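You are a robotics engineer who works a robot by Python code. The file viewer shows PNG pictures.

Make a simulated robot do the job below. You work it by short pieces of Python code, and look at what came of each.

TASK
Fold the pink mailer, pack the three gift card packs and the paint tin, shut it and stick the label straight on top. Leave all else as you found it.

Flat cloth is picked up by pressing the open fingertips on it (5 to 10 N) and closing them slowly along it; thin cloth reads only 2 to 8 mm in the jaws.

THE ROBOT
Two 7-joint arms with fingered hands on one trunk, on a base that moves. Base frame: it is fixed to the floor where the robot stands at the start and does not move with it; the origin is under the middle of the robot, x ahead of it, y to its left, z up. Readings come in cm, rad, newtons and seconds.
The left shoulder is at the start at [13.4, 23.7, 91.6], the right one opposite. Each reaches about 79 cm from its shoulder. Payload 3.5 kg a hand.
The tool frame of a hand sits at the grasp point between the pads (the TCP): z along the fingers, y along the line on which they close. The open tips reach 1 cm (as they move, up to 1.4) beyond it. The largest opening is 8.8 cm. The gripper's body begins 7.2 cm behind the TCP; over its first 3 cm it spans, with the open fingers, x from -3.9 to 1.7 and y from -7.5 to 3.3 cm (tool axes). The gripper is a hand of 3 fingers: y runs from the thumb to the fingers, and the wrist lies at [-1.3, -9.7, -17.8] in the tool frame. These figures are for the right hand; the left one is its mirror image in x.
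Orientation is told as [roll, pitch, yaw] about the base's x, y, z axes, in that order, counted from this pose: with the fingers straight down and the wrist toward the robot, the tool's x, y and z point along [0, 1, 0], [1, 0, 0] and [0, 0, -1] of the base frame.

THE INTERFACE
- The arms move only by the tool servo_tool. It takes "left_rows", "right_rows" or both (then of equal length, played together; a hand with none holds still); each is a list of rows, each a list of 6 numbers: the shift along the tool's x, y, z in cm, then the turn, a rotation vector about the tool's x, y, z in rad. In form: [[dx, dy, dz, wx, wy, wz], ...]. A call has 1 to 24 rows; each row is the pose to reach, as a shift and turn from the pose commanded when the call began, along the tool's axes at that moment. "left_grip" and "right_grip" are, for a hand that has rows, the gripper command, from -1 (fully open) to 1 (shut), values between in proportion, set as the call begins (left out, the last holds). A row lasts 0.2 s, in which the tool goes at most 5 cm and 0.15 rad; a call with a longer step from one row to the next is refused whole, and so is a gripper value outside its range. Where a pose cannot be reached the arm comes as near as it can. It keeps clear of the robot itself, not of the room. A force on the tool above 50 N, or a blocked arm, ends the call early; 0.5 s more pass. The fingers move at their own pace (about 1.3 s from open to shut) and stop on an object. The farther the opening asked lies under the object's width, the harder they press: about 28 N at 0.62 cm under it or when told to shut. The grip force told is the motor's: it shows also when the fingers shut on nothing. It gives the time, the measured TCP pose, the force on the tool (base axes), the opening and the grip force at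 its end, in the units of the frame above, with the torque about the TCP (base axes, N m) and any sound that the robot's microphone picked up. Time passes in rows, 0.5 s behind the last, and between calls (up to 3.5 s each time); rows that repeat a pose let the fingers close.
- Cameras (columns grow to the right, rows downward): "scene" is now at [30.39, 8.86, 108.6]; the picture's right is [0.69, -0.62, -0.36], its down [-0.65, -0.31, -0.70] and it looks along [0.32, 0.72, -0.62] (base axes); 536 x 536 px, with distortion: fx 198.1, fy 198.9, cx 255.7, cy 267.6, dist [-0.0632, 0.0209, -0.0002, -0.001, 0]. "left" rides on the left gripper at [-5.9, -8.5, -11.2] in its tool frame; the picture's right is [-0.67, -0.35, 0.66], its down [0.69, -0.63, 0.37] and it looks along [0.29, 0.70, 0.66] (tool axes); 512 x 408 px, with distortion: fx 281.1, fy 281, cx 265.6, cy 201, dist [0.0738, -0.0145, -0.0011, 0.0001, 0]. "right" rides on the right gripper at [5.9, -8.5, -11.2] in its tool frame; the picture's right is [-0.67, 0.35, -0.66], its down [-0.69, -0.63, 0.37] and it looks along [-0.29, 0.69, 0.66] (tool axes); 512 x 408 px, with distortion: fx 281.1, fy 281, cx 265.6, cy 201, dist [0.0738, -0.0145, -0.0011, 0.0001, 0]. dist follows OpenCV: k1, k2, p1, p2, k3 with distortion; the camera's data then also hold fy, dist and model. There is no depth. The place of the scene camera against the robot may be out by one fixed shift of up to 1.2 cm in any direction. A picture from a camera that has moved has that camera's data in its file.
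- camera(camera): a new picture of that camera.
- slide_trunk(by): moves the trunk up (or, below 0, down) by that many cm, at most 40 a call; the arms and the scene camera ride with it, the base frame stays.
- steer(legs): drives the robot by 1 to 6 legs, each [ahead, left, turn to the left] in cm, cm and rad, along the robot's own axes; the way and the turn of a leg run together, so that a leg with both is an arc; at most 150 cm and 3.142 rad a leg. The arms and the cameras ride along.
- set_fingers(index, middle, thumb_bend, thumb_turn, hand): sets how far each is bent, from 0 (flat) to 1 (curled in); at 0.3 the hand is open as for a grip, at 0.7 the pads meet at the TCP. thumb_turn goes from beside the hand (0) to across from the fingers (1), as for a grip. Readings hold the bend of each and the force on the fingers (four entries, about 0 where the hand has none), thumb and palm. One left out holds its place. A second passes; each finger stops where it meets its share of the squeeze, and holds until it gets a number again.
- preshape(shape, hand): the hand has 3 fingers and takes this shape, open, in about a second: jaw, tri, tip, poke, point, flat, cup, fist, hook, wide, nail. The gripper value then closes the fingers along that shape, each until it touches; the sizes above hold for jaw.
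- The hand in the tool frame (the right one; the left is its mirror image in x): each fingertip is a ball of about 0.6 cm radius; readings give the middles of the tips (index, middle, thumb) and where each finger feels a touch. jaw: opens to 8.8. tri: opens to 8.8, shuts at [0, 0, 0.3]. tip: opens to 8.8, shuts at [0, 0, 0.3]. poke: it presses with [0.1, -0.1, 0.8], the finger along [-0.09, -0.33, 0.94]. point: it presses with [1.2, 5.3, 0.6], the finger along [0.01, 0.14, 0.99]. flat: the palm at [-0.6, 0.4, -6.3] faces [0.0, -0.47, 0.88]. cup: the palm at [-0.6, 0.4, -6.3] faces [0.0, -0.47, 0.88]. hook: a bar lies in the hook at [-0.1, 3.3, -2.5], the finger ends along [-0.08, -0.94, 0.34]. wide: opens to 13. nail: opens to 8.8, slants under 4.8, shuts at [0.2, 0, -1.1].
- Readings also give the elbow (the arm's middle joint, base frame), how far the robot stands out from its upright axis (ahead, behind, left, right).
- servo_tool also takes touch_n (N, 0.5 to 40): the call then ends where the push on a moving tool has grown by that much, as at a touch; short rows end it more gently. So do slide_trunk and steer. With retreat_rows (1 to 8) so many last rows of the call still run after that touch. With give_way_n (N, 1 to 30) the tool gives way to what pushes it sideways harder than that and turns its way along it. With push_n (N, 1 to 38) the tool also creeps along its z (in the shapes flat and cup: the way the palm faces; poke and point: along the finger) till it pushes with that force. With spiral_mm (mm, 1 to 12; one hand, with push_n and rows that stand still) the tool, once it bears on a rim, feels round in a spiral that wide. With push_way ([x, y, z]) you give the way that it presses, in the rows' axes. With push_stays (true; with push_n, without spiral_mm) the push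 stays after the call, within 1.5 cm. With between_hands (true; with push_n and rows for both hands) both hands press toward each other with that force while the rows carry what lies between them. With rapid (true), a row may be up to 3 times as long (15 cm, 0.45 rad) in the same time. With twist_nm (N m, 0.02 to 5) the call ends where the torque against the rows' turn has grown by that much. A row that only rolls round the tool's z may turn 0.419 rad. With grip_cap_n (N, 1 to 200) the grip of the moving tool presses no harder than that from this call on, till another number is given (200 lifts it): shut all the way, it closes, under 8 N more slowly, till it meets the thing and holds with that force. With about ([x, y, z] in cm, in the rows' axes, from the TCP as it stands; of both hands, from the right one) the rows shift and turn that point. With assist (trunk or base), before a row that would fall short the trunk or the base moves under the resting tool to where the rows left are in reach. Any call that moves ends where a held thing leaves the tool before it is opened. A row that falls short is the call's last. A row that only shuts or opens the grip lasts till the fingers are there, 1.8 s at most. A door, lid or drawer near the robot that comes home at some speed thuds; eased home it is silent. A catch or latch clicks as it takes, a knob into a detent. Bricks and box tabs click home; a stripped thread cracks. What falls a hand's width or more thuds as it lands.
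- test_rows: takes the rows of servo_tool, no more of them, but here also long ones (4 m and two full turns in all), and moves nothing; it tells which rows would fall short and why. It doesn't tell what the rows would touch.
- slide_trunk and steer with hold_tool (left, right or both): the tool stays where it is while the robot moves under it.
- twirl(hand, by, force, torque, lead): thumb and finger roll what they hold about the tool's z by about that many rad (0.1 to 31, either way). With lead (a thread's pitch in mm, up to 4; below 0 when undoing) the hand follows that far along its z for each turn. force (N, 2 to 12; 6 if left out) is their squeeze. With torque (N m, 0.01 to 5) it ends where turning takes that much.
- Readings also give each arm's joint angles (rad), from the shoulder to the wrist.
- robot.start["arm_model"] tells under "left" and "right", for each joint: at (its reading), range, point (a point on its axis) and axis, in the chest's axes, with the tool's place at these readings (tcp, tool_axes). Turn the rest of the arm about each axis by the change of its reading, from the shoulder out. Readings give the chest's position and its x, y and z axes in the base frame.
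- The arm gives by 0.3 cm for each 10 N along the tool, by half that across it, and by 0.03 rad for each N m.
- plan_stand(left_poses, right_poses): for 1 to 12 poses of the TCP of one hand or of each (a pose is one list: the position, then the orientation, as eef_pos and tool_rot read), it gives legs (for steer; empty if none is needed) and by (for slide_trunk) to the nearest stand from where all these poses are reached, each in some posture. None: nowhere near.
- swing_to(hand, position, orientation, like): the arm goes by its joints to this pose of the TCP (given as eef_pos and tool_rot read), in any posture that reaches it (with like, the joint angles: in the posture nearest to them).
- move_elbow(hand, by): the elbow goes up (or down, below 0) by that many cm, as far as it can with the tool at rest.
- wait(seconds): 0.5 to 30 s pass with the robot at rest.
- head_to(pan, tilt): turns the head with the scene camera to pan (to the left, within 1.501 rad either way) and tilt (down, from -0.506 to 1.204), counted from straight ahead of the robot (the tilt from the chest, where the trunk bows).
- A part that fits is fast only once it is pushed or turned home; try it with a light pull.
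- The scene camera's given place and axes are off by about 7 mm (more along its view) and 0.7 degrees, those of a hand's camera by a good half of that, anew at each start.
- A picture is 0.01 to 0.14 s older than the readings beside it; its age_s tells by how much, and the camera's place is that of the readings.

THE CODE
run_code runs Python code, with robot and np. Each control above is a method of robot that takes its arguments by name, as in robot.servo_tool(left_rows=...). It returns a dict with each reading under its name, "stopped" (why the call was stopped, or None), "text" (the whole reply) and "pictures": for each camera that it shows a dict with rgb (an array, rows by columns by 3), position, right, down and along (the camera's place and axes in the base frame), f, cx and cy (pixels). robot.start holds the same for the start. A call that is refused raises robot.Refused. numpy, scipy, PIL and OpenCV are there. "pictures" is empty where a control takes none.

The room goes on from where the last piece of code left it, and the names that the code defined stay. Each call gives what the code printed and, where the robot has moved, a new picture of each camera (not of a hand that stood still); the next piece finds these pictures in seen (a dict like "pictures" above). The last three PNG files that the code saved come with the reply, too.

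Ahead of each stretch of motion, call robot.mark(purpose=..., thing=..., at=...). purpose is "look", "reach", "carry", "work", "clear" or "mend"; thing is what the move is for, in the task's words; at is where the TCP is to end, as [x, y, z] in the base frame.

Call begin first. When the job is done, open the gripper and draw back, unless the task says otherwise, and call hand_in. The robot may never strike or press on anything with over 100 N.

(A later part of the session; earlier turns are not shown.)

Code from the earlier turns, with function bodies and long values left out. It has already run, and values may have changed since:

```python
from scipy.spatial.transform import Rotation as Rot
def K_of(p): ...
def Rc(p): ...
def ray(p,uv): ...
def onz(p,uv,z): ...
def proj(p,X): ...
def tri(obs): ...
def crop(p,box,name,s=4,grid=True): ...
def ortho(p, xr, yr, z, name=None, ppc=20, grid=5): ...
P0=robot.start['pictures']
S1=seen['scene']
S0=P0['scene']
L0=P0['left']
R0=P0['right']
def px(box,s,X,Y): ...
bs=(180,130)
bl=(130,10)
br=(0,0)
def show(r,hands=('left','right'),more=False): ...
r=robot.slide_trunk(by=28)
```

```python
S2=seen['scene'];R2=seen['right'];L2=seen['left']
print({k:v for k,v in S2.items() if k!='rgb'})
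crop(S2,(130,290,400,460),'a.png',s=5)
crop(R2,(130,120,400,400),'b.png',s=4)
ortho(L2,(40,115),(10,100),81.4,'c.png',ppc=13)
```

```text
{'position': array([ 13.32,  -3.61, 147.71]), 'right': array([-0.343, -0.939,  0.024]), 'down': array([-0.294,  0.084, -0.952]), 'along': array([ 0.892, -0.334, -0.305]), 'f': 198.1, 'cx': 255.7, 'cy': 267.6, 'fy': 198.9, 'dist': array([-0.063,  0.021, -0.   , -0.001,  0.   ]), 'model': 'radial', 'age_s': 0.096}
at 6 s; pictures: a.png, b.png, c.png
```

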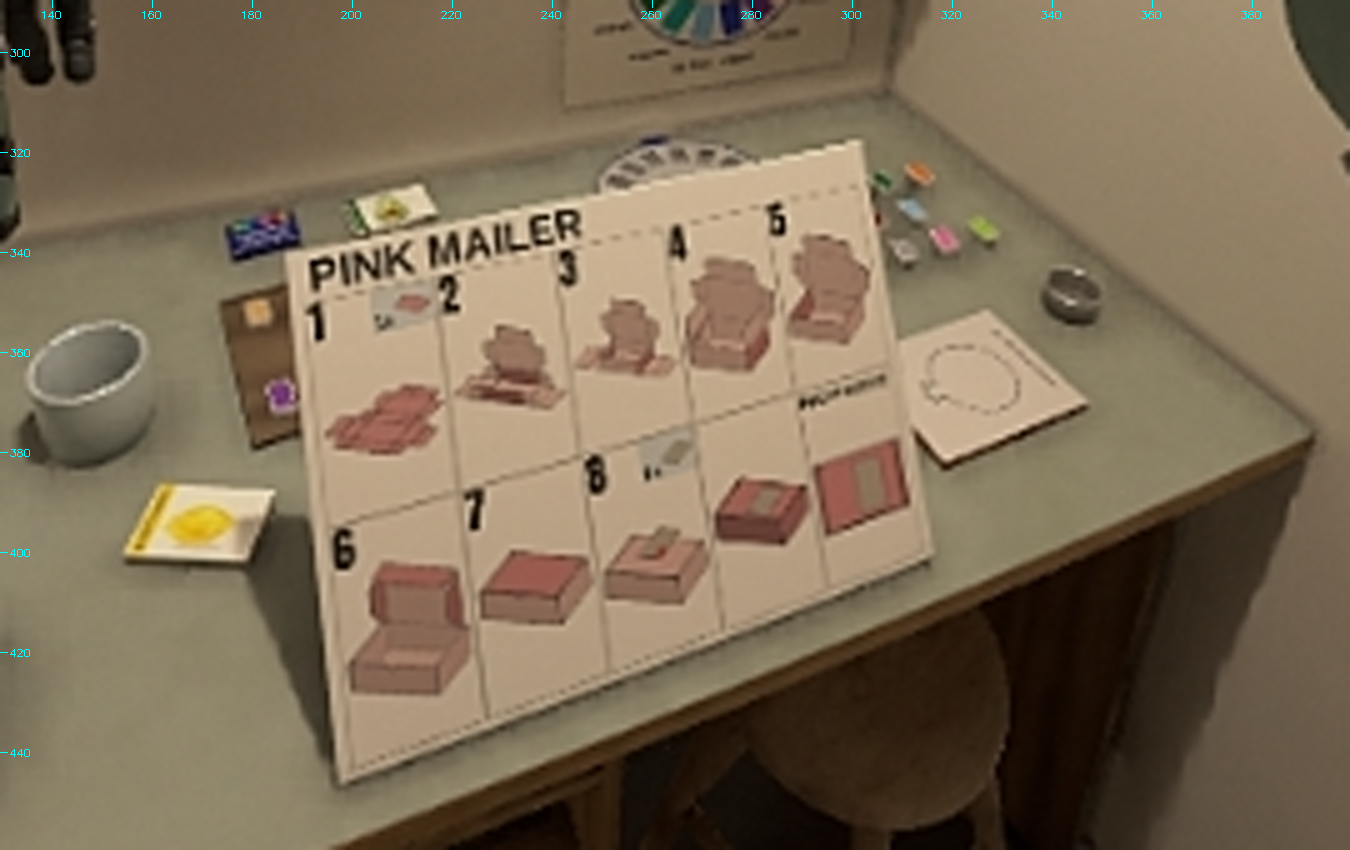

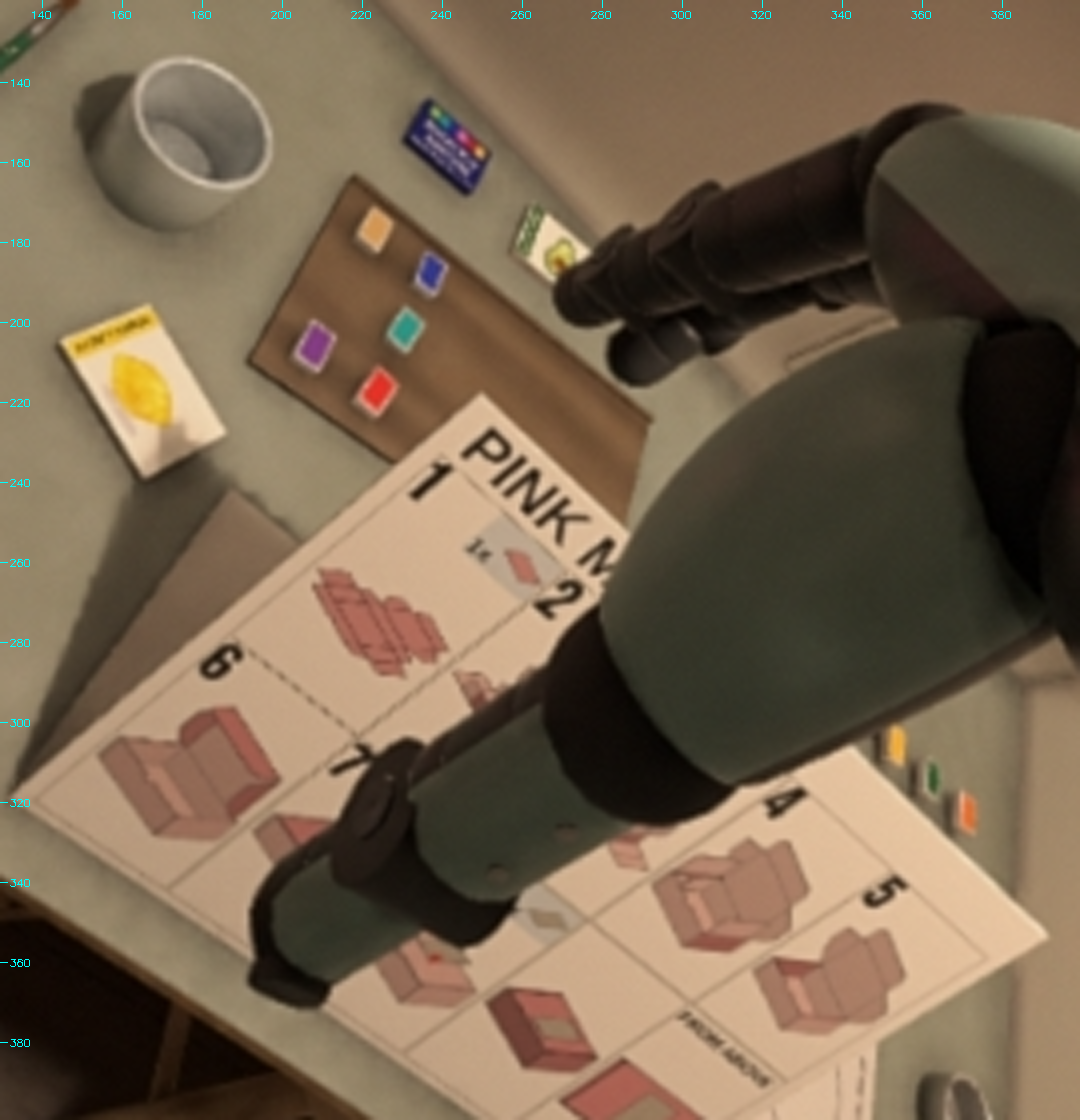

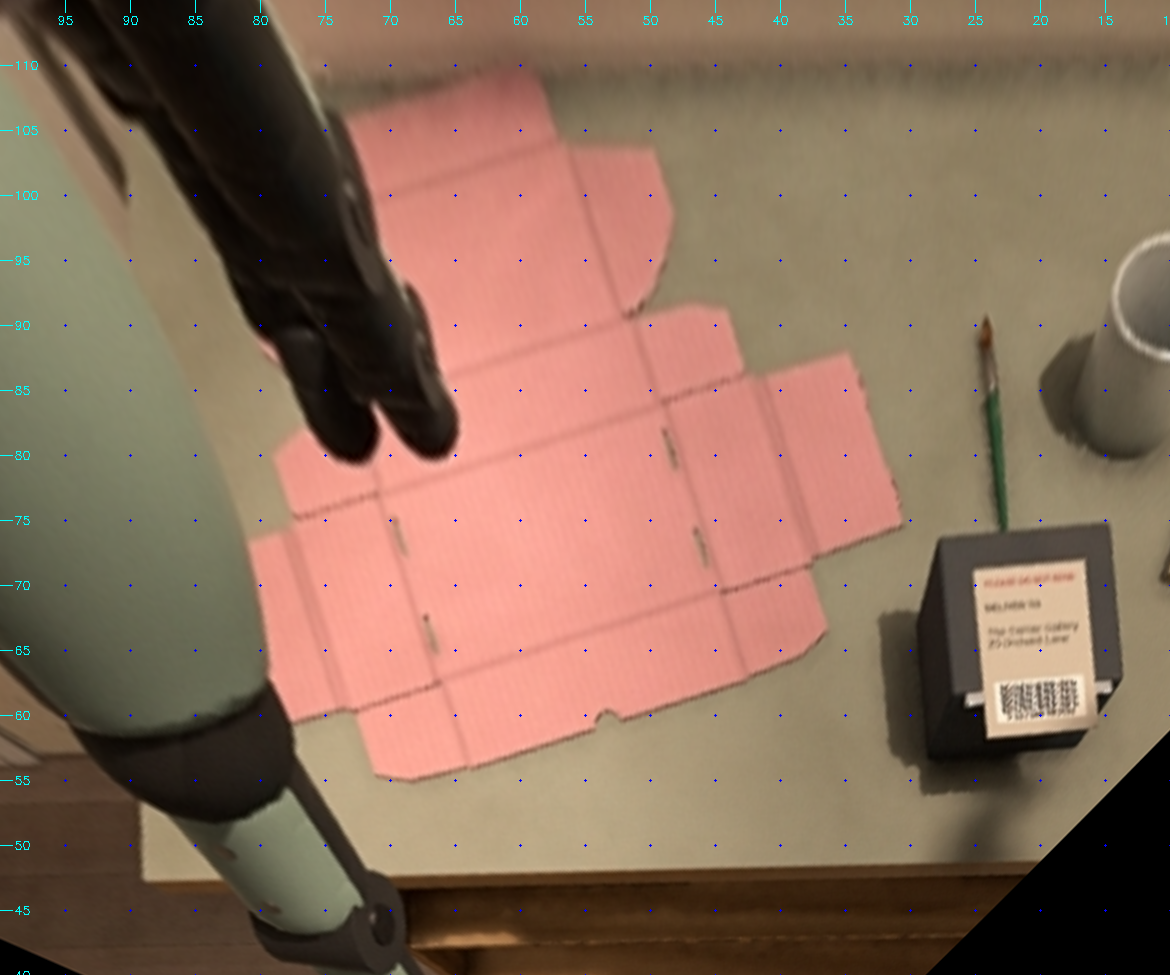

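```python
from scipy.optimize import least_squares
AM=robot.start['arm_model']
B0=np.array([[0,1,0],[1,0,0],[0,0,-1.]]).T   # columns tool x,y,z at rot 0
def R_of(rpy): return Rot.from_euler('xyz',rpy).as_matrix()@B0
def rpy_of(R): return Rot.from_matrix(R@B0.T).as_euler('xyz')
def rodr(a,t):
    x,y,z=a;K=np.array([[0,-z,y],[z,0,-x],[-y,x,0]]);return np.eye(3)+np.sin(t)*K+(1-np.cos(t))*K@K
_AM={}
for h in AM:
    m=AM[h];ax=np.array(m['axis']);ax/=np.linalg.norm(ax,axis=1,keepdims=True)
    T=np.array(m['tool_axes']).T;U,_,V=np.linalg.svd(T)
    _AM[h]=dict(at=np.array(m['at']),pt=np.array(m['point']),ax=ax,tcp=np.array(m['tcp']),T=U@V,rg=np.array(m['range']))
def fk(h,q,ch,jac=False):
    m=_AM[h];R=np.array(ch[1]);t=np.array(ch[0],float);pts=[];axs=[]
    for i in range(7):
        p=m['pt'][i];pts.append(R@p+t);axs.append(R@m['ax'][i])
        Ri=rodr(m['ax'][i],q[i]-m['at'][i]);t=t+R@(p-Ri@p);R=R@Ri
    P=R@m['tcp']+t;Rt=R@m['T']
    if jac:
        J=np.array([np.r_[np.cross(a,P-p),a] for a,p in zip(axs,pts)]).T
        return P,Rt,np.array(pts),J
    return P,Rt,np.array(pts)
def chest(r): return (np.array(r['chest position']),np.array(r['chest axes']).T)
for rr in (robot.start,r):
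  for h in ('left','right'):
    P,Rt,pts=fk(h,rr[h+'_joint angles'],chest(rr));print(h,P,rr[h+'_eef_pos'],rpy_of(Rt),pts[3],rr[h+'_elbow'])
for h in ('left','right'):
    P,Rt,pts=fk(h,np.zeros(7),(np.zeros(3),np.eye(3)));print(h,P,pts,Rt)
    P,Rt,pts=fk(h,r[h+'_joint angles'],chest(r));print((pts[4:]-P)@Rt)
```

```text
left [30.032 46.919 95.918] [30.53, 47.05, 95.71] [-0.001 -0.004 -0.001] [-4.727 46.708 99.585] [-4.49, 46.66, 99.7]
right [ 45.92    4.016 101.036] [46.42, 4.13, 100.89] [ 0.    -0.002 -0.   ] [ 35.171 -25.878 116.566] [35.24, -25.71, 116.52]
left [ 30.136  46.921 123.759] [30.59, 47.05, 123.6] [-0.    -0.005 -0.002] [ -5.109  52.951 129.084] [-5.13, 53.03, 129.15]
right [ 45.992   4.093 128.788] [46.47, 4.31, 128.66] [0.002 0.003 0.   ] [ 25.633 -23.852 147.105] [26.21, -24.19, 147.23]
left [  0.926  22.755 -78.723] [[  3.62   17.16    0.02 ]
 [  3.611  23.894   0.027]
 [  3.644  23.915  -9.008]
 [  6.604  23.954 -30.082]
 [  3.751  23.96  -39.243]
 [  3.819  23.982 -58.673]
 [  3.846  23.998 -64.176]] [[-0.001  0.801 -0.599]
 [ 1.     0.001  0.001]
 [ 0.001 -0.599 -0.801]]
[[  6.277 -26.826 -10.101]
 [  1.263  -9.697 -17.786]
 [  1.263  -6.375 -13.398]]
right [  0.964 -22.797 -78.779] [[  3.64  -17.44   -0.03 ]
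 [  3.643 -24.181  -0.043]
 [  3.676 -24.167  -9.081]
 [  6.641 -24.141 -30.146]
 [  3.791 -24.124 -39.302]
 [  3.862 -24.091 -58.739]
 [  3.883 -24.081 -64.237]] [[-0.001  0.801 -0.599]
 [ 1.     0.001  0.001]
 [ 0.001 -0.599 -0.801]]
[[-19.671 -15.667 -19.558]
 [ -1.264  -9.684 -17.785]
 [ -1.265  -6.374 -13.395]]
at 6 s; pictures: none, as the robot has not moved
```

```python
ortho(S0,(-20,80),(-40,100),10,'a.png',ppc=6,grid=10)
crop(L2,(210,95,380,300),'b.png',s=6)
crop(R2,(0,0,160,230),'c.png',s=5)
```

```text
at 6 s; pictures: a.png, b.png, c.png
```

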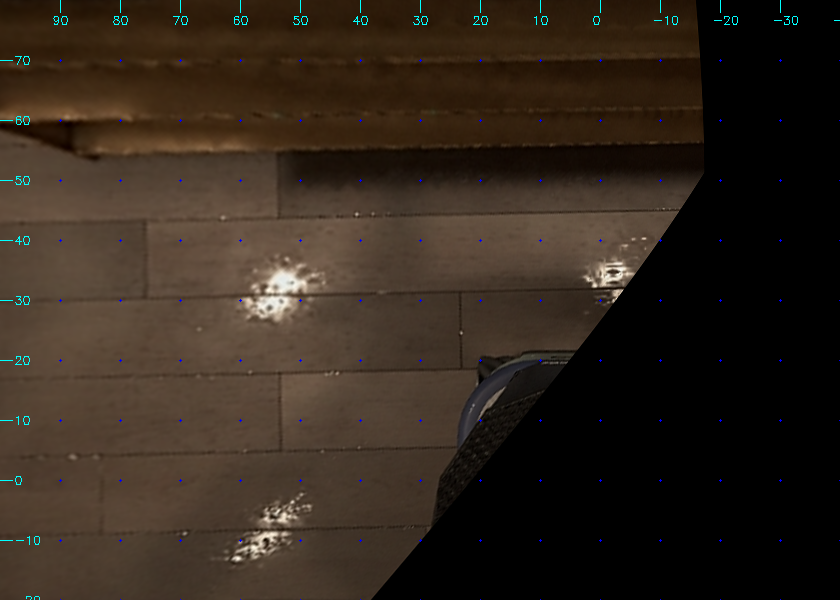

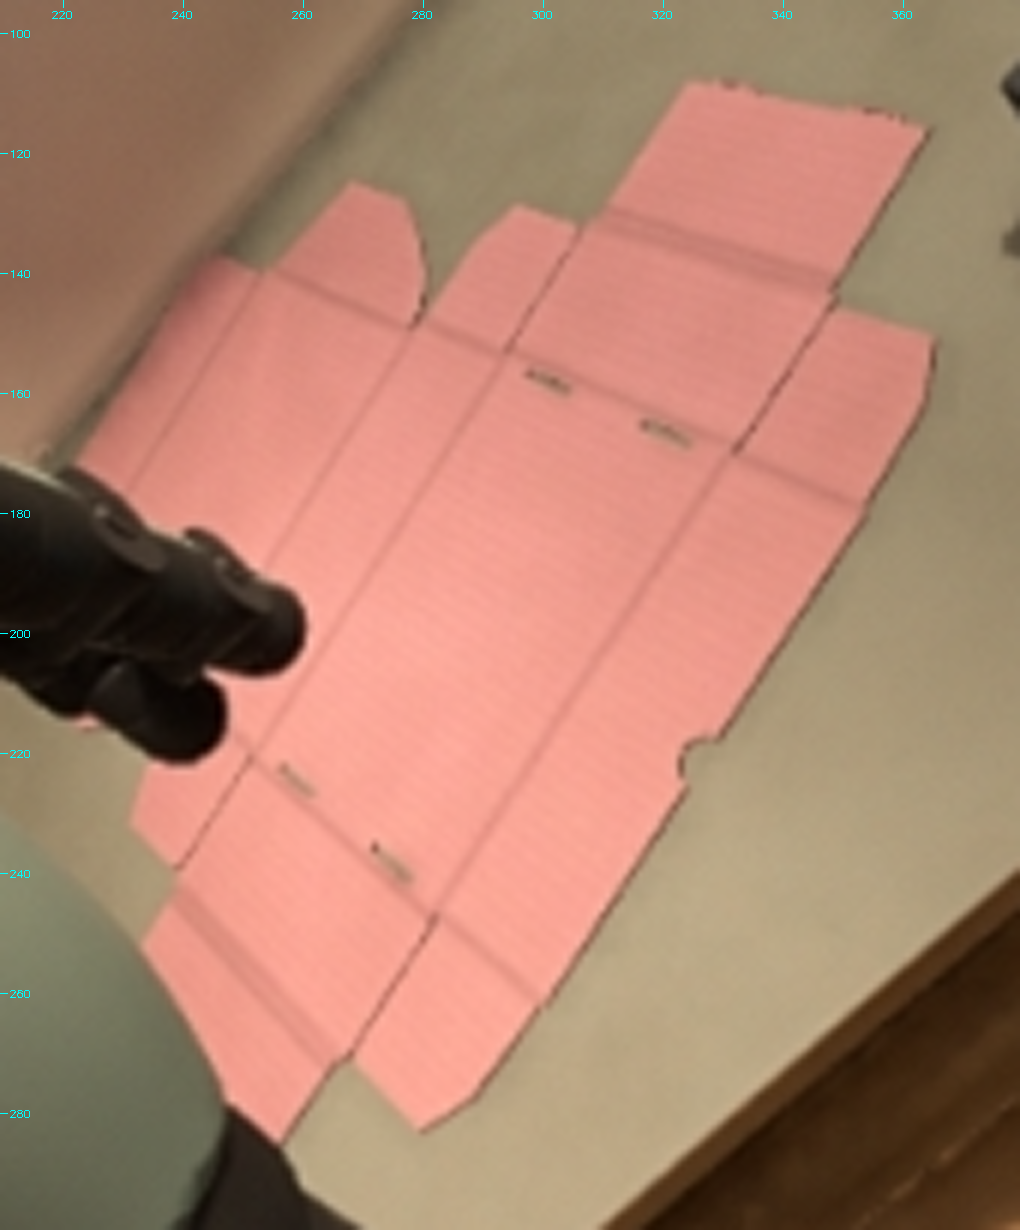

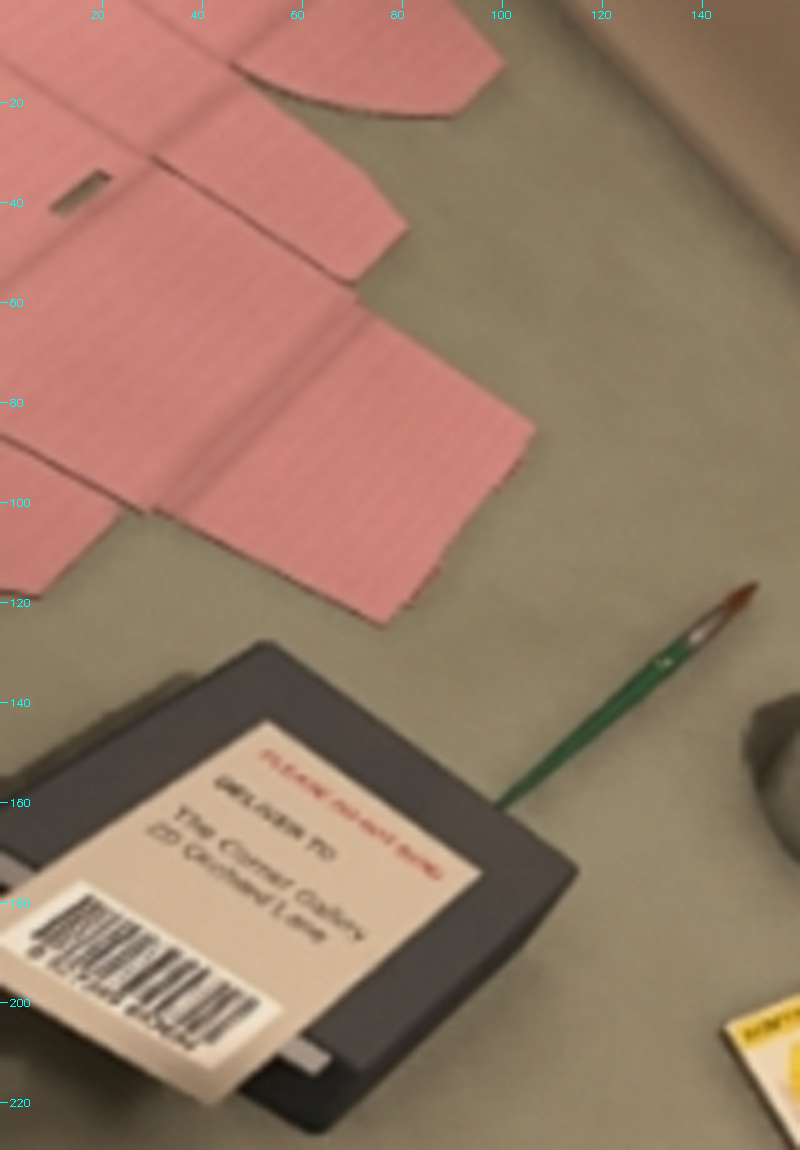

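```python
CAL={k:np.zeros(6) for k in ('scene','left','right')}
for nm,ps in (('scene',[S0,S1,S2]),('left',[L0,L2]),('right',[R0,R2])):
    for p in ps: p['cam']=nm
def cor(p,e=None):
    e=CAL[p['cam']] if e is None else e
    R=Rc(p);U,_,V=np.linalg.svd(R);R=U@V
    R2_=R@Rot.from_rotvec(e[3:]).as_matrix()
    q=dict(p);q['position']=np.array(p['position'])+R@e[:3];q['right'],q['down'],q['along']=R2_.T
    return q
b2=(210,95);c2=(0,0)
OBS={
'slot_rf':[(S0,px(bs,5,650,351)),(L0,px(bl,5,580,463)),(L2,px(b2,6,666,432))],
'slot_rb':[(S0,px(bs,5,689,289)),(L0,px(bl,5,488,438)),(L2,px(b2,6,548,381)),(R2,px(c2,5,81,192))],
'slot_lf':[(S0,px(bs,5,350,378)),(L2,px(b2,6,391,863))],
'slot_lb':[(S0,px(bs,5,402,323)),(L2,px(b2,6,296,780))],
'in_rb':[(S0,px(bs,5,971,232)),(L0,px(bl,5,643,110)),(L2,px(b2,6,688,82)),(R2,px(c2,5,537,428))],
'in_rf':[(L0,px(bl,5,849,91)),(L2,px(b2,6,931,127)),(R2,px(c2,5,387,625)),(R0,px(br,5,618,84))],
'base_rf':[(L0,px(bl,5,639,464)),(L2,px(b2,6,735,454)),(S0,px(bs,5,641,385))],
'base_rb':[(L0,px(bl,5,459,418)),(L2,px(b2,6,507,352)),(R2,px(c2,5,151,156))],
'base_lf':[(L2,px(b2,6,437,915)),(S0,px(bs,5,312,408))],
'ear_rf':[(L0,px(bl,5,830,303)),(L2,px(b2,6,936,338)),(R2,px(c2,5,40,597))],
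'ear_rb':[(L0,px(bl,5,486,275)),(L2,px(b2,6,517,204)),(R2,px(c2,5,409,227)),(S0,px(bs,5,840,208))],
'dust_r':[(L0,px(bl,5,360,291)),(L2,px(b2,6,351,182)),(R2,px(c2,5,505,63)),(S0,px(bs,5,857,133))],
'ear_lf':[(L2,px(b2,6,421,1132)),(S0,px(bs,5,207,456))],
'front_r':[(L0,px(bl,5,746,497)),(L2,px(b2,6,865,508)),(S0,px(bs,5,590,455))],
}
FREE={
'brush':[(S0,px(bs,5,1212,203)),(R0,px(br,5,1038,168)),(R2,px(c2,5,757,584)),(L2,np.array([348.,74]))],
'lab_fr':[(S0,px(bs,5,996,540)),(R0,px(br,5,449,612)),(R2,px(c2,5,211,1105))],
'lab_br':[(S0,px(bs,5,1120,335)),(R0,px(br,5,797,362)),(R2,px(c2,5,482,872))],
'lab_bl':[(S0,px(bs,5,890,329)),(R0,px(br,5,485,60)),(R2,px(c2,5,267,720))],
'lem1':[(S0,px((400,120),7,762,593)),(R0,px((180,60),5,281,379)),(R2,px((130,120),4,150,305)),(S2,px((130,290),5,160,485))],
'lem2':[(S0,px((400,120),7,560,713)),(R0,px((180,60),5,163,413)),(R2,px((130,120),4,59,343)),(S2,px((130,290),5,124,557))],
'lem3':[(R0,px((180,60),5,409,600)),(R2,px((130,120),4,227,433)),(S2,px((130,290),5,275,490))],
'lem4':[(R0,px((180,60),5,304,656)),(R2,px((130,120),4,146,478)),(S2,px((130,290),5,246,562))],
'boardTL':[(S1,px((160,90),5,24,43)),(S2,px((130,290),5,284,251)),(R2,px((130,120),4,482,393))],
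'boardBL':[(S1,px((160,90),5,115,1163)),(S2,px((130,290),5,339,783)),(R2,px((130,120),4,8,797))],
'boardTR':[(S1,px((160,90),5,1164,282)),(S2,px((130,290),5,862,141)),(R2,px((130,120),4,1048,936))],
}
def bundle(OBS,FREE,z0=81,zsig=5,verbose=True):
    names=list(OBS);fn=list(FREE)
    x0=np.r_[np.zeros(18),z0,np.concatenate([onz(OBS[n][0][0],OBS[n][0][1],z0)[0][:2] for n in names]),np.concatenate([tri(FREE[n])[0] for n in fn])]
    def unpack(x):
        E={'scene':x[:6],'left':x[6:12],'right':x[12:18]}
        P={n:np.r_[x[19+2*i:21+2*i],x[18]] for i,n in enumerate(names)}
        o=19+2*len(names);P.update({n:x[o+3*i:o+3*i+3] for i,n in enumerate(fn)});return E,P
    def res(x):
        E,P=unpack(x);out=[];cache={}
        for n,ob in list(OBS.items())+list(FREE.items()):
            for p,uv in ob:
                if id(p) not in cache: cache[id(p)]=cor(p,E[p['cam']])
                out.append((proj(cache[id(p)],P[n])[0]-uv)/0.7)
        out+= [E['scene'][:3]/0.8,E['scene'][3:]/0.01,E['left'][:3]/0.3,E['left'][3:]/0.006,E['right'][:3]/0.3,E['right'][3:]/0.006,[(x[18]-z0)/zsig]]
        return np.concatenate(out)
    s=least_squares(res,x0,loss='soft_l1');E,P=unpack(s.x)
    if verbose:
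        print(E)
        for n,ob in list(OBS.items())+list(FREE.items()): print(n,P[n],[tuple(np.round(proj(cor(p,E[p['cam']]),P[n])[0]-uv,1).tolist()) for p,uv in ob])
    return E,P
E,PT=bundle(OBS,FREE)
```

```text
{'scene': array([ 0.844,  0.821, -0.062,  0.002,  0.009, -0.011]), 'left': array([-0.069, -0.063, -0.904, -0.001,  0.003, -0.001]), 'right': array([ 0.037,  0.148, -0.246,  0.002,  0.002, -0.001])}
slot_rf [73.731 45.829 80.287] [(0.1, -0.1), (-0.1, -0.1), (0.1, 0.2)]
slot_rb [81.424 48.335 80.287] [(0.1, -0.5), (0.1, -0.0), (0.1, 0.3), (-0.0, -0.0)]
slot_lf [66.839 67.306 80.287] [(0.1, 0.1), (-0.0, 0.0)]
slot_lb [74.581 69.762 80.287] [(0.0, -0.1), (0.1, 0.1)]
in_rb [89.042 34.25  80.287] [(0.2, -0.2), (0.4, 0.3), (0.2, 0.1), (0.1, -0.4)]
in_rf [75.717 29.848 80.287] [(-0.3, -0.4), (-0.7, 0.1), (0.6, -0.3), (-3.9, 3.4)]
base_rf [70.21  44.141 80.287] [(-0.2, 0.1), (0.3, -0.7), (-0.6, -0.1)]
base_rb [85.088 49.005 80.287] [(-0.2, 0.1), (-0.1, 0.3), (0.1, 0.3)]
base_lf [62.935 66.556 80.287] [(-0.0, 0.4), (1.1, 0.1)]
ear_rf [67.221 35.787 80.287] [(0.1, -0.2), (0.0, -0.1), (-0.1, -0.3)]
ear_rb [92.378 43.9   80.287] [(0.1, -0.2), (-0.0, 0.4), (-0.2, -0.2), (0.6, -0.0)]
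dust_r [105.057  49.697  80.287] [(-0.1, -0.2), (0.1, 0.1), (-0.1, 0.0), (-0.0, -0.2)]
ear_lf [55.702 71.622 80.287] [(0.0, -0.3), (-0.5, -0.1)]
front_r [63.405 42.138 80.287] [(-0.2, 0.1), (0.2, 0.1), (0.3, 0.1)]
brush [91.419 23.582 80.602] [(-0.2, 0.0), (-0.1, 0.3), (0.0, -0.5), (0.1, -0.4)]
lab_fr [54.41  17.963 87.613] [(0.1, 0.2), (-0.1, -0.3), (0.2, 0.3)]
lab_br [65.736 18.98  87.685] [(-0.0, 0.1), (0.2, 0.0), (-0.3, -0.1)]
lab_bl [65.094 26.52  87.677] [(0.2, 0.1), (-0.0, -0.1), (0.0, 0.1)]
lem1 [76.335  7.349 81.248] [(-0.3, 0.0), (0.4, 0.2), (-0.1, 0.0), (0.0, -0.2)]
lem2 [70.709  9.355 81.346] [(-0.0, -0.1), (-0.1, 0.3), (0.0, -0.1), (-0.1, -0.2)]
lem3 [73.509 -0.8   80.988] [(0.1, 0.3), (-0.2, -0.4), (-0.1, -0.0)]
lem4 [68.032  1.193 81.001] [(0.2, 0.1), (-0.5, -0.3), (0.3, -0.2)]
boardTL [ 67.164  -3.4   106.602] [(-0.1, -0.0), (0.5, 0.6), (0.1, -0.2)]
boardBL [52.092 -3.574 80.732] [(-0.1, -0.1), (-0.1, 0.6), (0.3, 0.0)]
boardTR [ 67.746 -45.133 106.627] [(-0.2, 0.0), (-0.2, 0.3), (0.3, 0.2)]
at 6 s; pictures: none, as the robot has not moved
```

```python
CAL.update(E)
print('baseboard',onz(cor(S0),[(15,395),(120,318),(213,245)],0))
print('bin',onz(cor(S0),[(88,368),(100,350)],0))
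print('table corner',onz(cor(S0),[px(bs,5,24,484)],80.15),onz(cor(L2),[(233,330)],80.15))
print('front edge',onz(cor(L2),[px(b2,6,600,1230),px(b2,6,1020,868)],80.15), onz(cor(S0),[px(bs,5,820,800),px(bs,5,400,632)],80.15))
for uv in [(180,128),(180,103),(150,105),(150,132),(100,213)]:
    p=cor(S2);d=ray(p,uv)[0];print(uv,[p['position']+d*(x-p['position'][0])/d[0] for x in (111,90)])
ortho(cor(L2),(40,115),(10,100),80.25,'a.png',ppc=13)
ortho(cor(S0),(40,115),(10,100),80.25,'b.png',ppc=13)
```

```text
baseboard [[-131.944  224.105    0.   ]
 [ -32.594  216.043    0.   ]
 [  89.453  214.008    0.   ]]
bin [[-67.586 182.323   0.   ]
 [-56.108 192.551   0.   ]]
table corner [[47.43  88.935 80.15 ]] [[54.618 89.899 80.15 ]]
front edge [[47.836 66.668 80.15 ]
 [48.369 46.797 80.15 ]] [[48.934 20.823 80.15 ]
 [48.492 42.049 80.15 ]]
(180, 128) [array([111.   ,  -6.337, 176.529]), array([ 90.   ,  -5.905, 170.211])]
(180, 103) [array([111.   ,  -6.85 , 185.473]), array([ 90.   ,  -6.308, 177.245])]
(150, 105) [array([111.   ,   4.256, 182.954]), array([ 90.   ,   2.425, 175.264])]
(150, 132) [array([111.   ,   5.138, 173.63 ]), array([ 90.   ,   3.118, 167.932])]
(100, 213) [array([111.   ,  26.841, 142.1  ]), array([ 90.   ,  20.184, 143.14 ])]
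at 6 s; pictures: a.png, b.png
```

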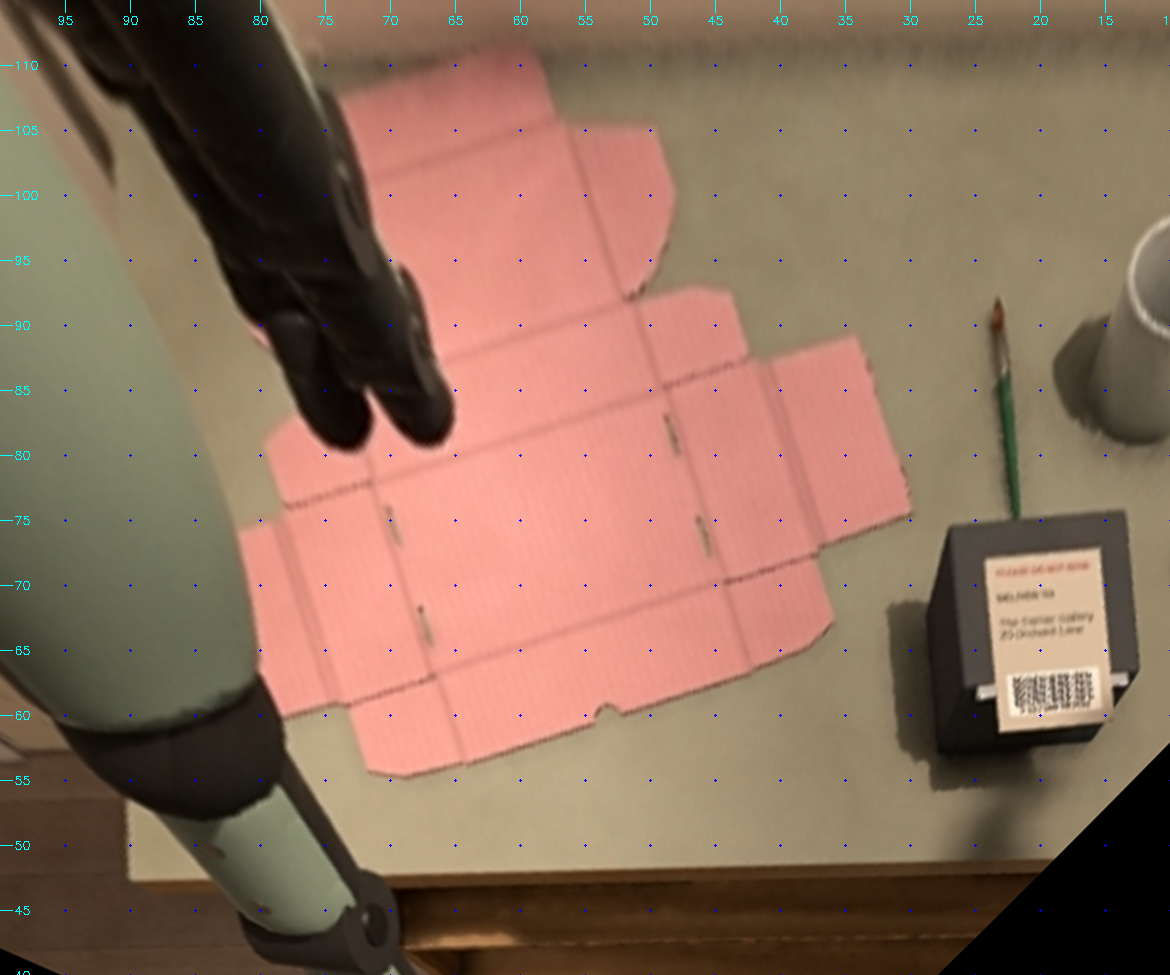

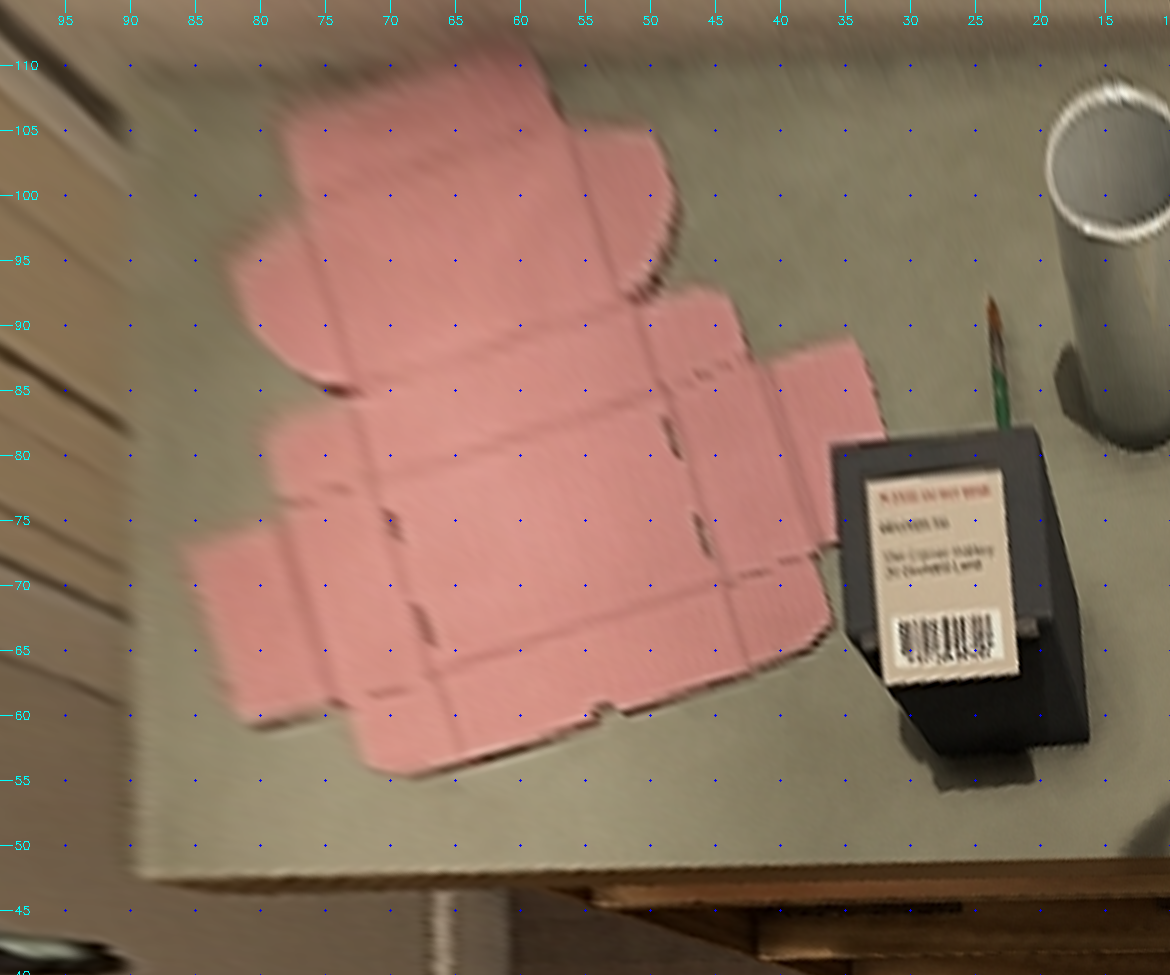

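```python
def ik(h,P,R,ch,q0,qref=None,it=80,marg=0.06):
    m=_AM[h];q=np.array(q0,float);lo=m['rg'][:,0]+marg;hi=m['rg'][:,1]-marg
    for k in range(it):
        p,Rt,pts,J=fk(h,q,ch,True)
        e=np.r_[(np.array(P)-p)/30,Rot.from_matrix(R@Rt.T).as_rotvec()];J=J.copy();J[:3]/=30
        n=np.linalg.norm(e)
        if n>0.4:e*=0.4/n
        Ji=J.T@np.linalg.inv(J@J.T+(0.002 if k>15 else 0.02)*np.eye(6))
        dq=Ji@e
        if qref is not None and k<it-20: dq+=(np.eye(7)-np.linalg.pinv(J)@J)@(np.array(qref)-q)*0.3
        q=np.clip(q+dq,lo,hi)
        if n<2e-4 and (qref is None or k>it-20): break
    p,Rt,pts=fk(h,q,ch)
    return q,np.linalg.norm(p-P),np.linalg.norm(Rot.from_matrix(R@Rt.T).as_rotvec()),pts
def ch_at(x,y,th,pos=(-0.99,122.79),pitch=0.0637):
    Rz=Rot.from_euler('z',th).as_matrix()
    return (Rz@np.array([pos[0],0,pos[1]])+[x,y,0],Rz@Rot.from_euler('y',pitch).as_matrix())
QN={'left':np.array([0.3,0.7,0.2,1.5,0,-0.9,0]),'right':np.array([0.3,0.7,-0.2,1.5,0,-0.9,0])}
for h in QN: print(h,fk(h,QN[h],ch_at(0,0,0))[0],rpy_of(fk(h,QN[h],ch_at(0,0,0))[1]),fk(h,QN[h],ch_at(0,0,0))[2][3])
d=np.radians
tests=[('right',(73,57,81),(0,0,d(60))),('right',(54,75,81),(0,0,d(42))),('left',(41,82,79),(0,d(-60),d(-30))),('left',(48,82,86),(0,d(-45),d(-30))),
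('left',(80,92,79),(0,d(-60),d(-90))),('left',(60,86,97),(0,d(-40),d(-90))),('left',(63,93,83),(0,d(-35),d(-90))),('left',(54,89,84),(0,0,d(-90))),('right',(54,65,84),(0,0,d(90))),('right',(47,53,79),(0,d(-60),0)),('left',(54,77,81),(0,0,d(-40)))]
for st in [(15,72,0,(-0.99,122.79),0.0637),(12,72,0,(3.5,113),0.2)]:
  ch=ch_at(*st);print(st)
  for h,P,rp in tests:
    q,ep,er,pts=ik(h,np.array(P,float),R_of(rp),ch,QN[h],QN[h]);print(h,P,np.round(np.degrees(rp)),q.round(2),round(ep,1),round(er,2),'elb',pts[3].round(0),'wr',pts[5].round(0),round(np.linalg.norm(pts[5]-pts[1]),1))
```

```text
left [ 53.572  62.05  100.846] [ 1.104 -0.23  -0.115] [ 12.765  43.149 101.365]
right [ 56.199 -49.163  90.358] [-1.123  0.036  0.416] [ 12.911 -42.465 100.511]
(15, 72, 0, (-0.99, 122.79), 0.0637)
right (73, 57, 81) [ 0.  0. 60.] [ 0.77  0.17  0.02  0.86  1.15 -1.43 -0.66] 0.0 0.0 elb [ 41.  46. 102.] wr [69. 48. 99.] 55.7
right (54, 75, 81) [ 0.  0. 42.] [ 0.21 -0.06 -0.53  1.72  0.52 -1.45  0.29] 0.0 0.0 elb [24. 52. 93.] wr [48. 68. 99.] 42.8
left (41, 82, 79) [  0. -60. -30.] [-0.46  0.35 -0.57  1.65 -0.19  0.77 -0.18] 0.0 0.0 elb [  4. 104.  97.] wr [24. 93. 80.] 44.0
left (48, 82, 86) [  0. -45. -30.] [-0.36  0.43 -0.51  2.09  0.11 -0.09  0.1 ] 0.0 0.0 elb [  7. 107.  96.] wr [32. 93. 92.] 34.5
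left (80, 92, 79) [  0. -60. -90.] [ 1.07  0.86  1.25  0.09  1.01 -1.57 -1.96] 38.8 1.21 elb [ 41. 116. 117.] wr [ 62. 134. 109.] 58.9
left (60, 86, 97) [  0. -40. -90.] [ 0.47  0.4   0.01  1.47  2.34 -1.88 -0.65] 0.0 0.0 elb [ 33. 106.  98.] wr [ 61. 105. 104.] 47.4
left (63, 93, 83) [  0. -35. -90.] [ 0.69  0.22  0.56  0.72  1.94 -2.34 -1.03] 0.0 0.0 elb [ 39. 102. 101.] wr [ 64. 111.  92.] 57.0
left (54, 89, 84) [  0.   0. -90.] [ 0.36  0.61 -0.39  1.73  1.75 -1.69 -0.54] 0.0 0.0 elb [ 30. 111.  99.] wr [ 55.  99. 102.] 42.5
right (54, 65, 84) [ 0.  0. 90.] [ 0.5   0.5  -0.63  1.71  1.58 -1.53 -0.37] 0.0 0.0 elb [34. 37. 99.] wr [ 55.  55. 102.] 42.8
right (47, 53, 79) [  0. -60.   0.] [-0.52  0.03 -0.25  1.62 -0.06  0.74 -0.37] 0.0 0.0 elb [ 3. 49. 96.] wr [27. 52. 80.] 44.6
left (54, 77, 81) [  0.   0. -40.] [ 0.12  0.07 -0.41  1.86  0.67 -1.49  0.21] 0.0 0.0 elb [22. 97. 93.] wr [47. 84. 99.] 39.7
(12, 72, 0, (3.5, 113), 0.2)
right (73, 57, 81) [ 0.  0. 60.] [ 0.88  0.4  -0.18  1.28  1.43 -1.65 -0.21] 0.0 0.0 elb [42. 41. 93.] wr [69. 48. 99.] 50.5
right (54, 75, 81) [ 0.  0. 42.] [ 0.32 -0.3  -0.38  1.99  0.56 -1.93  0.31] 0.0 0.0 elb [25. 59. 84.] wr [48. 68. 99.] 36.8
left (41, 82, 79) [  0. -60. -30.] [-0.51  0.44 -0.52  2.12 -0.09  0.47 -0.12] 0.0 0.0 elb [  1. 107.  90.] wr [24. 93. 79.] 33.9
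left (48, 82, 86) [  0. -45. -30.] [-0.28  0.44 -0.43  2.45  0.22 -0.48  0.21] 0.8 0.02 elb [  8. 107.  87.] wr [32. 93. 91.] 25.3
left (80, 92, 79) [  0. -60. -90.] [-1.09  2.51  1.33  0.09  0.62  2.8   1.31] 83.3 1.02 elb [ 38. 115. 125.] wr [ 56. 134. 136.] 58.9
left (60, 86, 97) [  0. -40. -90.] [ 0.65  0.59  0.01  1.72  2.42 -1.75 -0.42] 0.0 0.0 elb [ 36. 110.  91.] wr [ 61. 105. 104.] 42.7
left (63, 93, 83) [  0. -35. -90.] [ 0.63  0.5   0.11  1.26  2.4  -2.07 -0.72] 0.0 0.0 elb [ 36. 108.  90.] wr [ 64. 111.  92.] 50.9
left (54, 89, 84) [  0.   0. -90.] [ 0.6   0.88 -0.41  1.99  1.96 -1.66 -0.26] 0.0 0.0 elb [ 34. 117.  95.] wr [ 55.  99. 102.] 36.7
right (54, 65, 84) [ 0.  0. 90.] [ 0.81  0.73 -0.66  1.98  1.76 -1.56 -0.05] 0.0 0.0 elb [39. 32. 95.] wr [ 55.  55. 102.] 37.0
right (47, 53, 79) [  0. -60.   0.] [-0.58 -0.   -0.26  2.09 -0.03  0.41 -0.28] 0.0 0.0 elb [-0. 50. 89.] wr [27. 52. 80.] 34.6
left (54, 77, 81) [  0.   0. -40.] [ 0.31 -0.06 -0.29  2.15  0.83 -2.02  0.41] 0.0 0.0 elb [25. 93. 83.] wr [47. 84. 99.] 33.0
at 6 s; pictures: none, as the robot has not moved
```

```python
robot.mark(purpose='reach',thing='pink mailer',at=[61,75,128.7])
r=robot.steer(legs=[[15.5,71,0.01]])
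show(r)
r=robot.head_to(pan=0.0,tilt=0.85)
print({k:r[k] for k in ('robot x, y, heading','stands out','chest position','chest axes')})
```

```text
t 10.3 stopped None
left pos [46.69, 117.56, 123.64] rot [-0.003, -0.003, -0.006] F [0.3, -0.4, 0.0] open 8.75 gf 0.0 ff [0.0, 0.0, 0.0, 0.0, 0.0, 0.0]
right pos [62.32, 74.53, 128.8] rot [-0.001, 0.004, -0.008] F [-1.1, 0.0, -0.3] open 8.76 gf 0.1 ff [0.1, 0.0, 0.1, 0.1, 0.0, 0.1]
{'robot x, y, heading': [15.8, 70.56, -0.004], 'stands out': [52.8, 23.6, 59.7, 30.5], 'chest position': [14.85, 70.78, 122.81], 'chest axes': [[0.998, -0.0065, -0.0631], [0.0064, 1.0, -0.0019], [0.0631, 0.0014, 0.998]]}
at 12 s; pictures: scene, right, left
```

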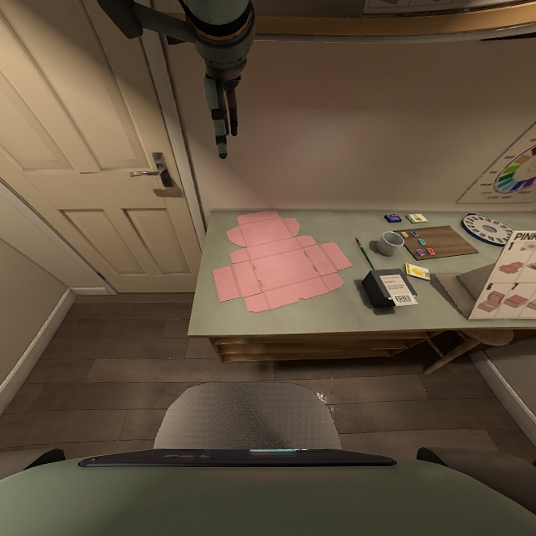

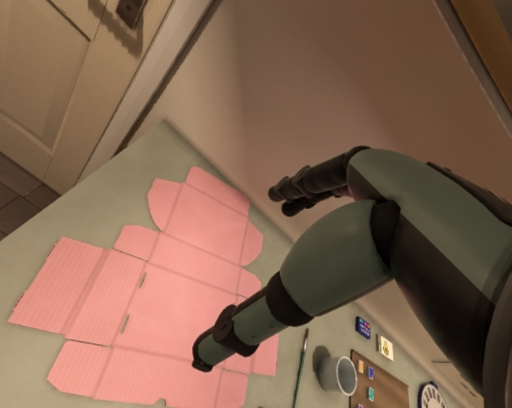

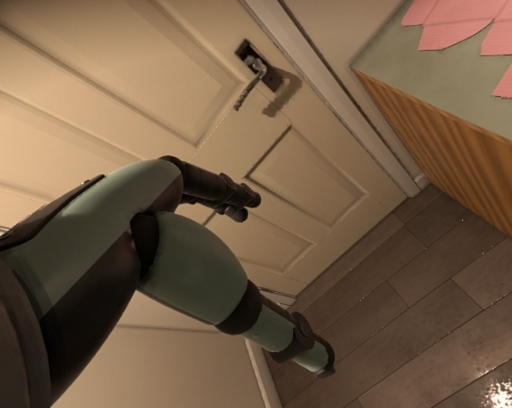

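```python
def grab():
    out={}
    for k,p in seen.items():
        p['cam']=k;out[k]=p
    return out
G=grab();S3,R3,L3=G['scene'],G['right'],G['left']
crop(S3,(350,190,536,340),'a.png',s=7)
crop(R3,(0,150,300,408),'b.png',s=4)
crop(S3,(180,195,370,345),'c.png',s=7)
```

```text
at 12 s; pictures: a.png, b.png, c.png
```

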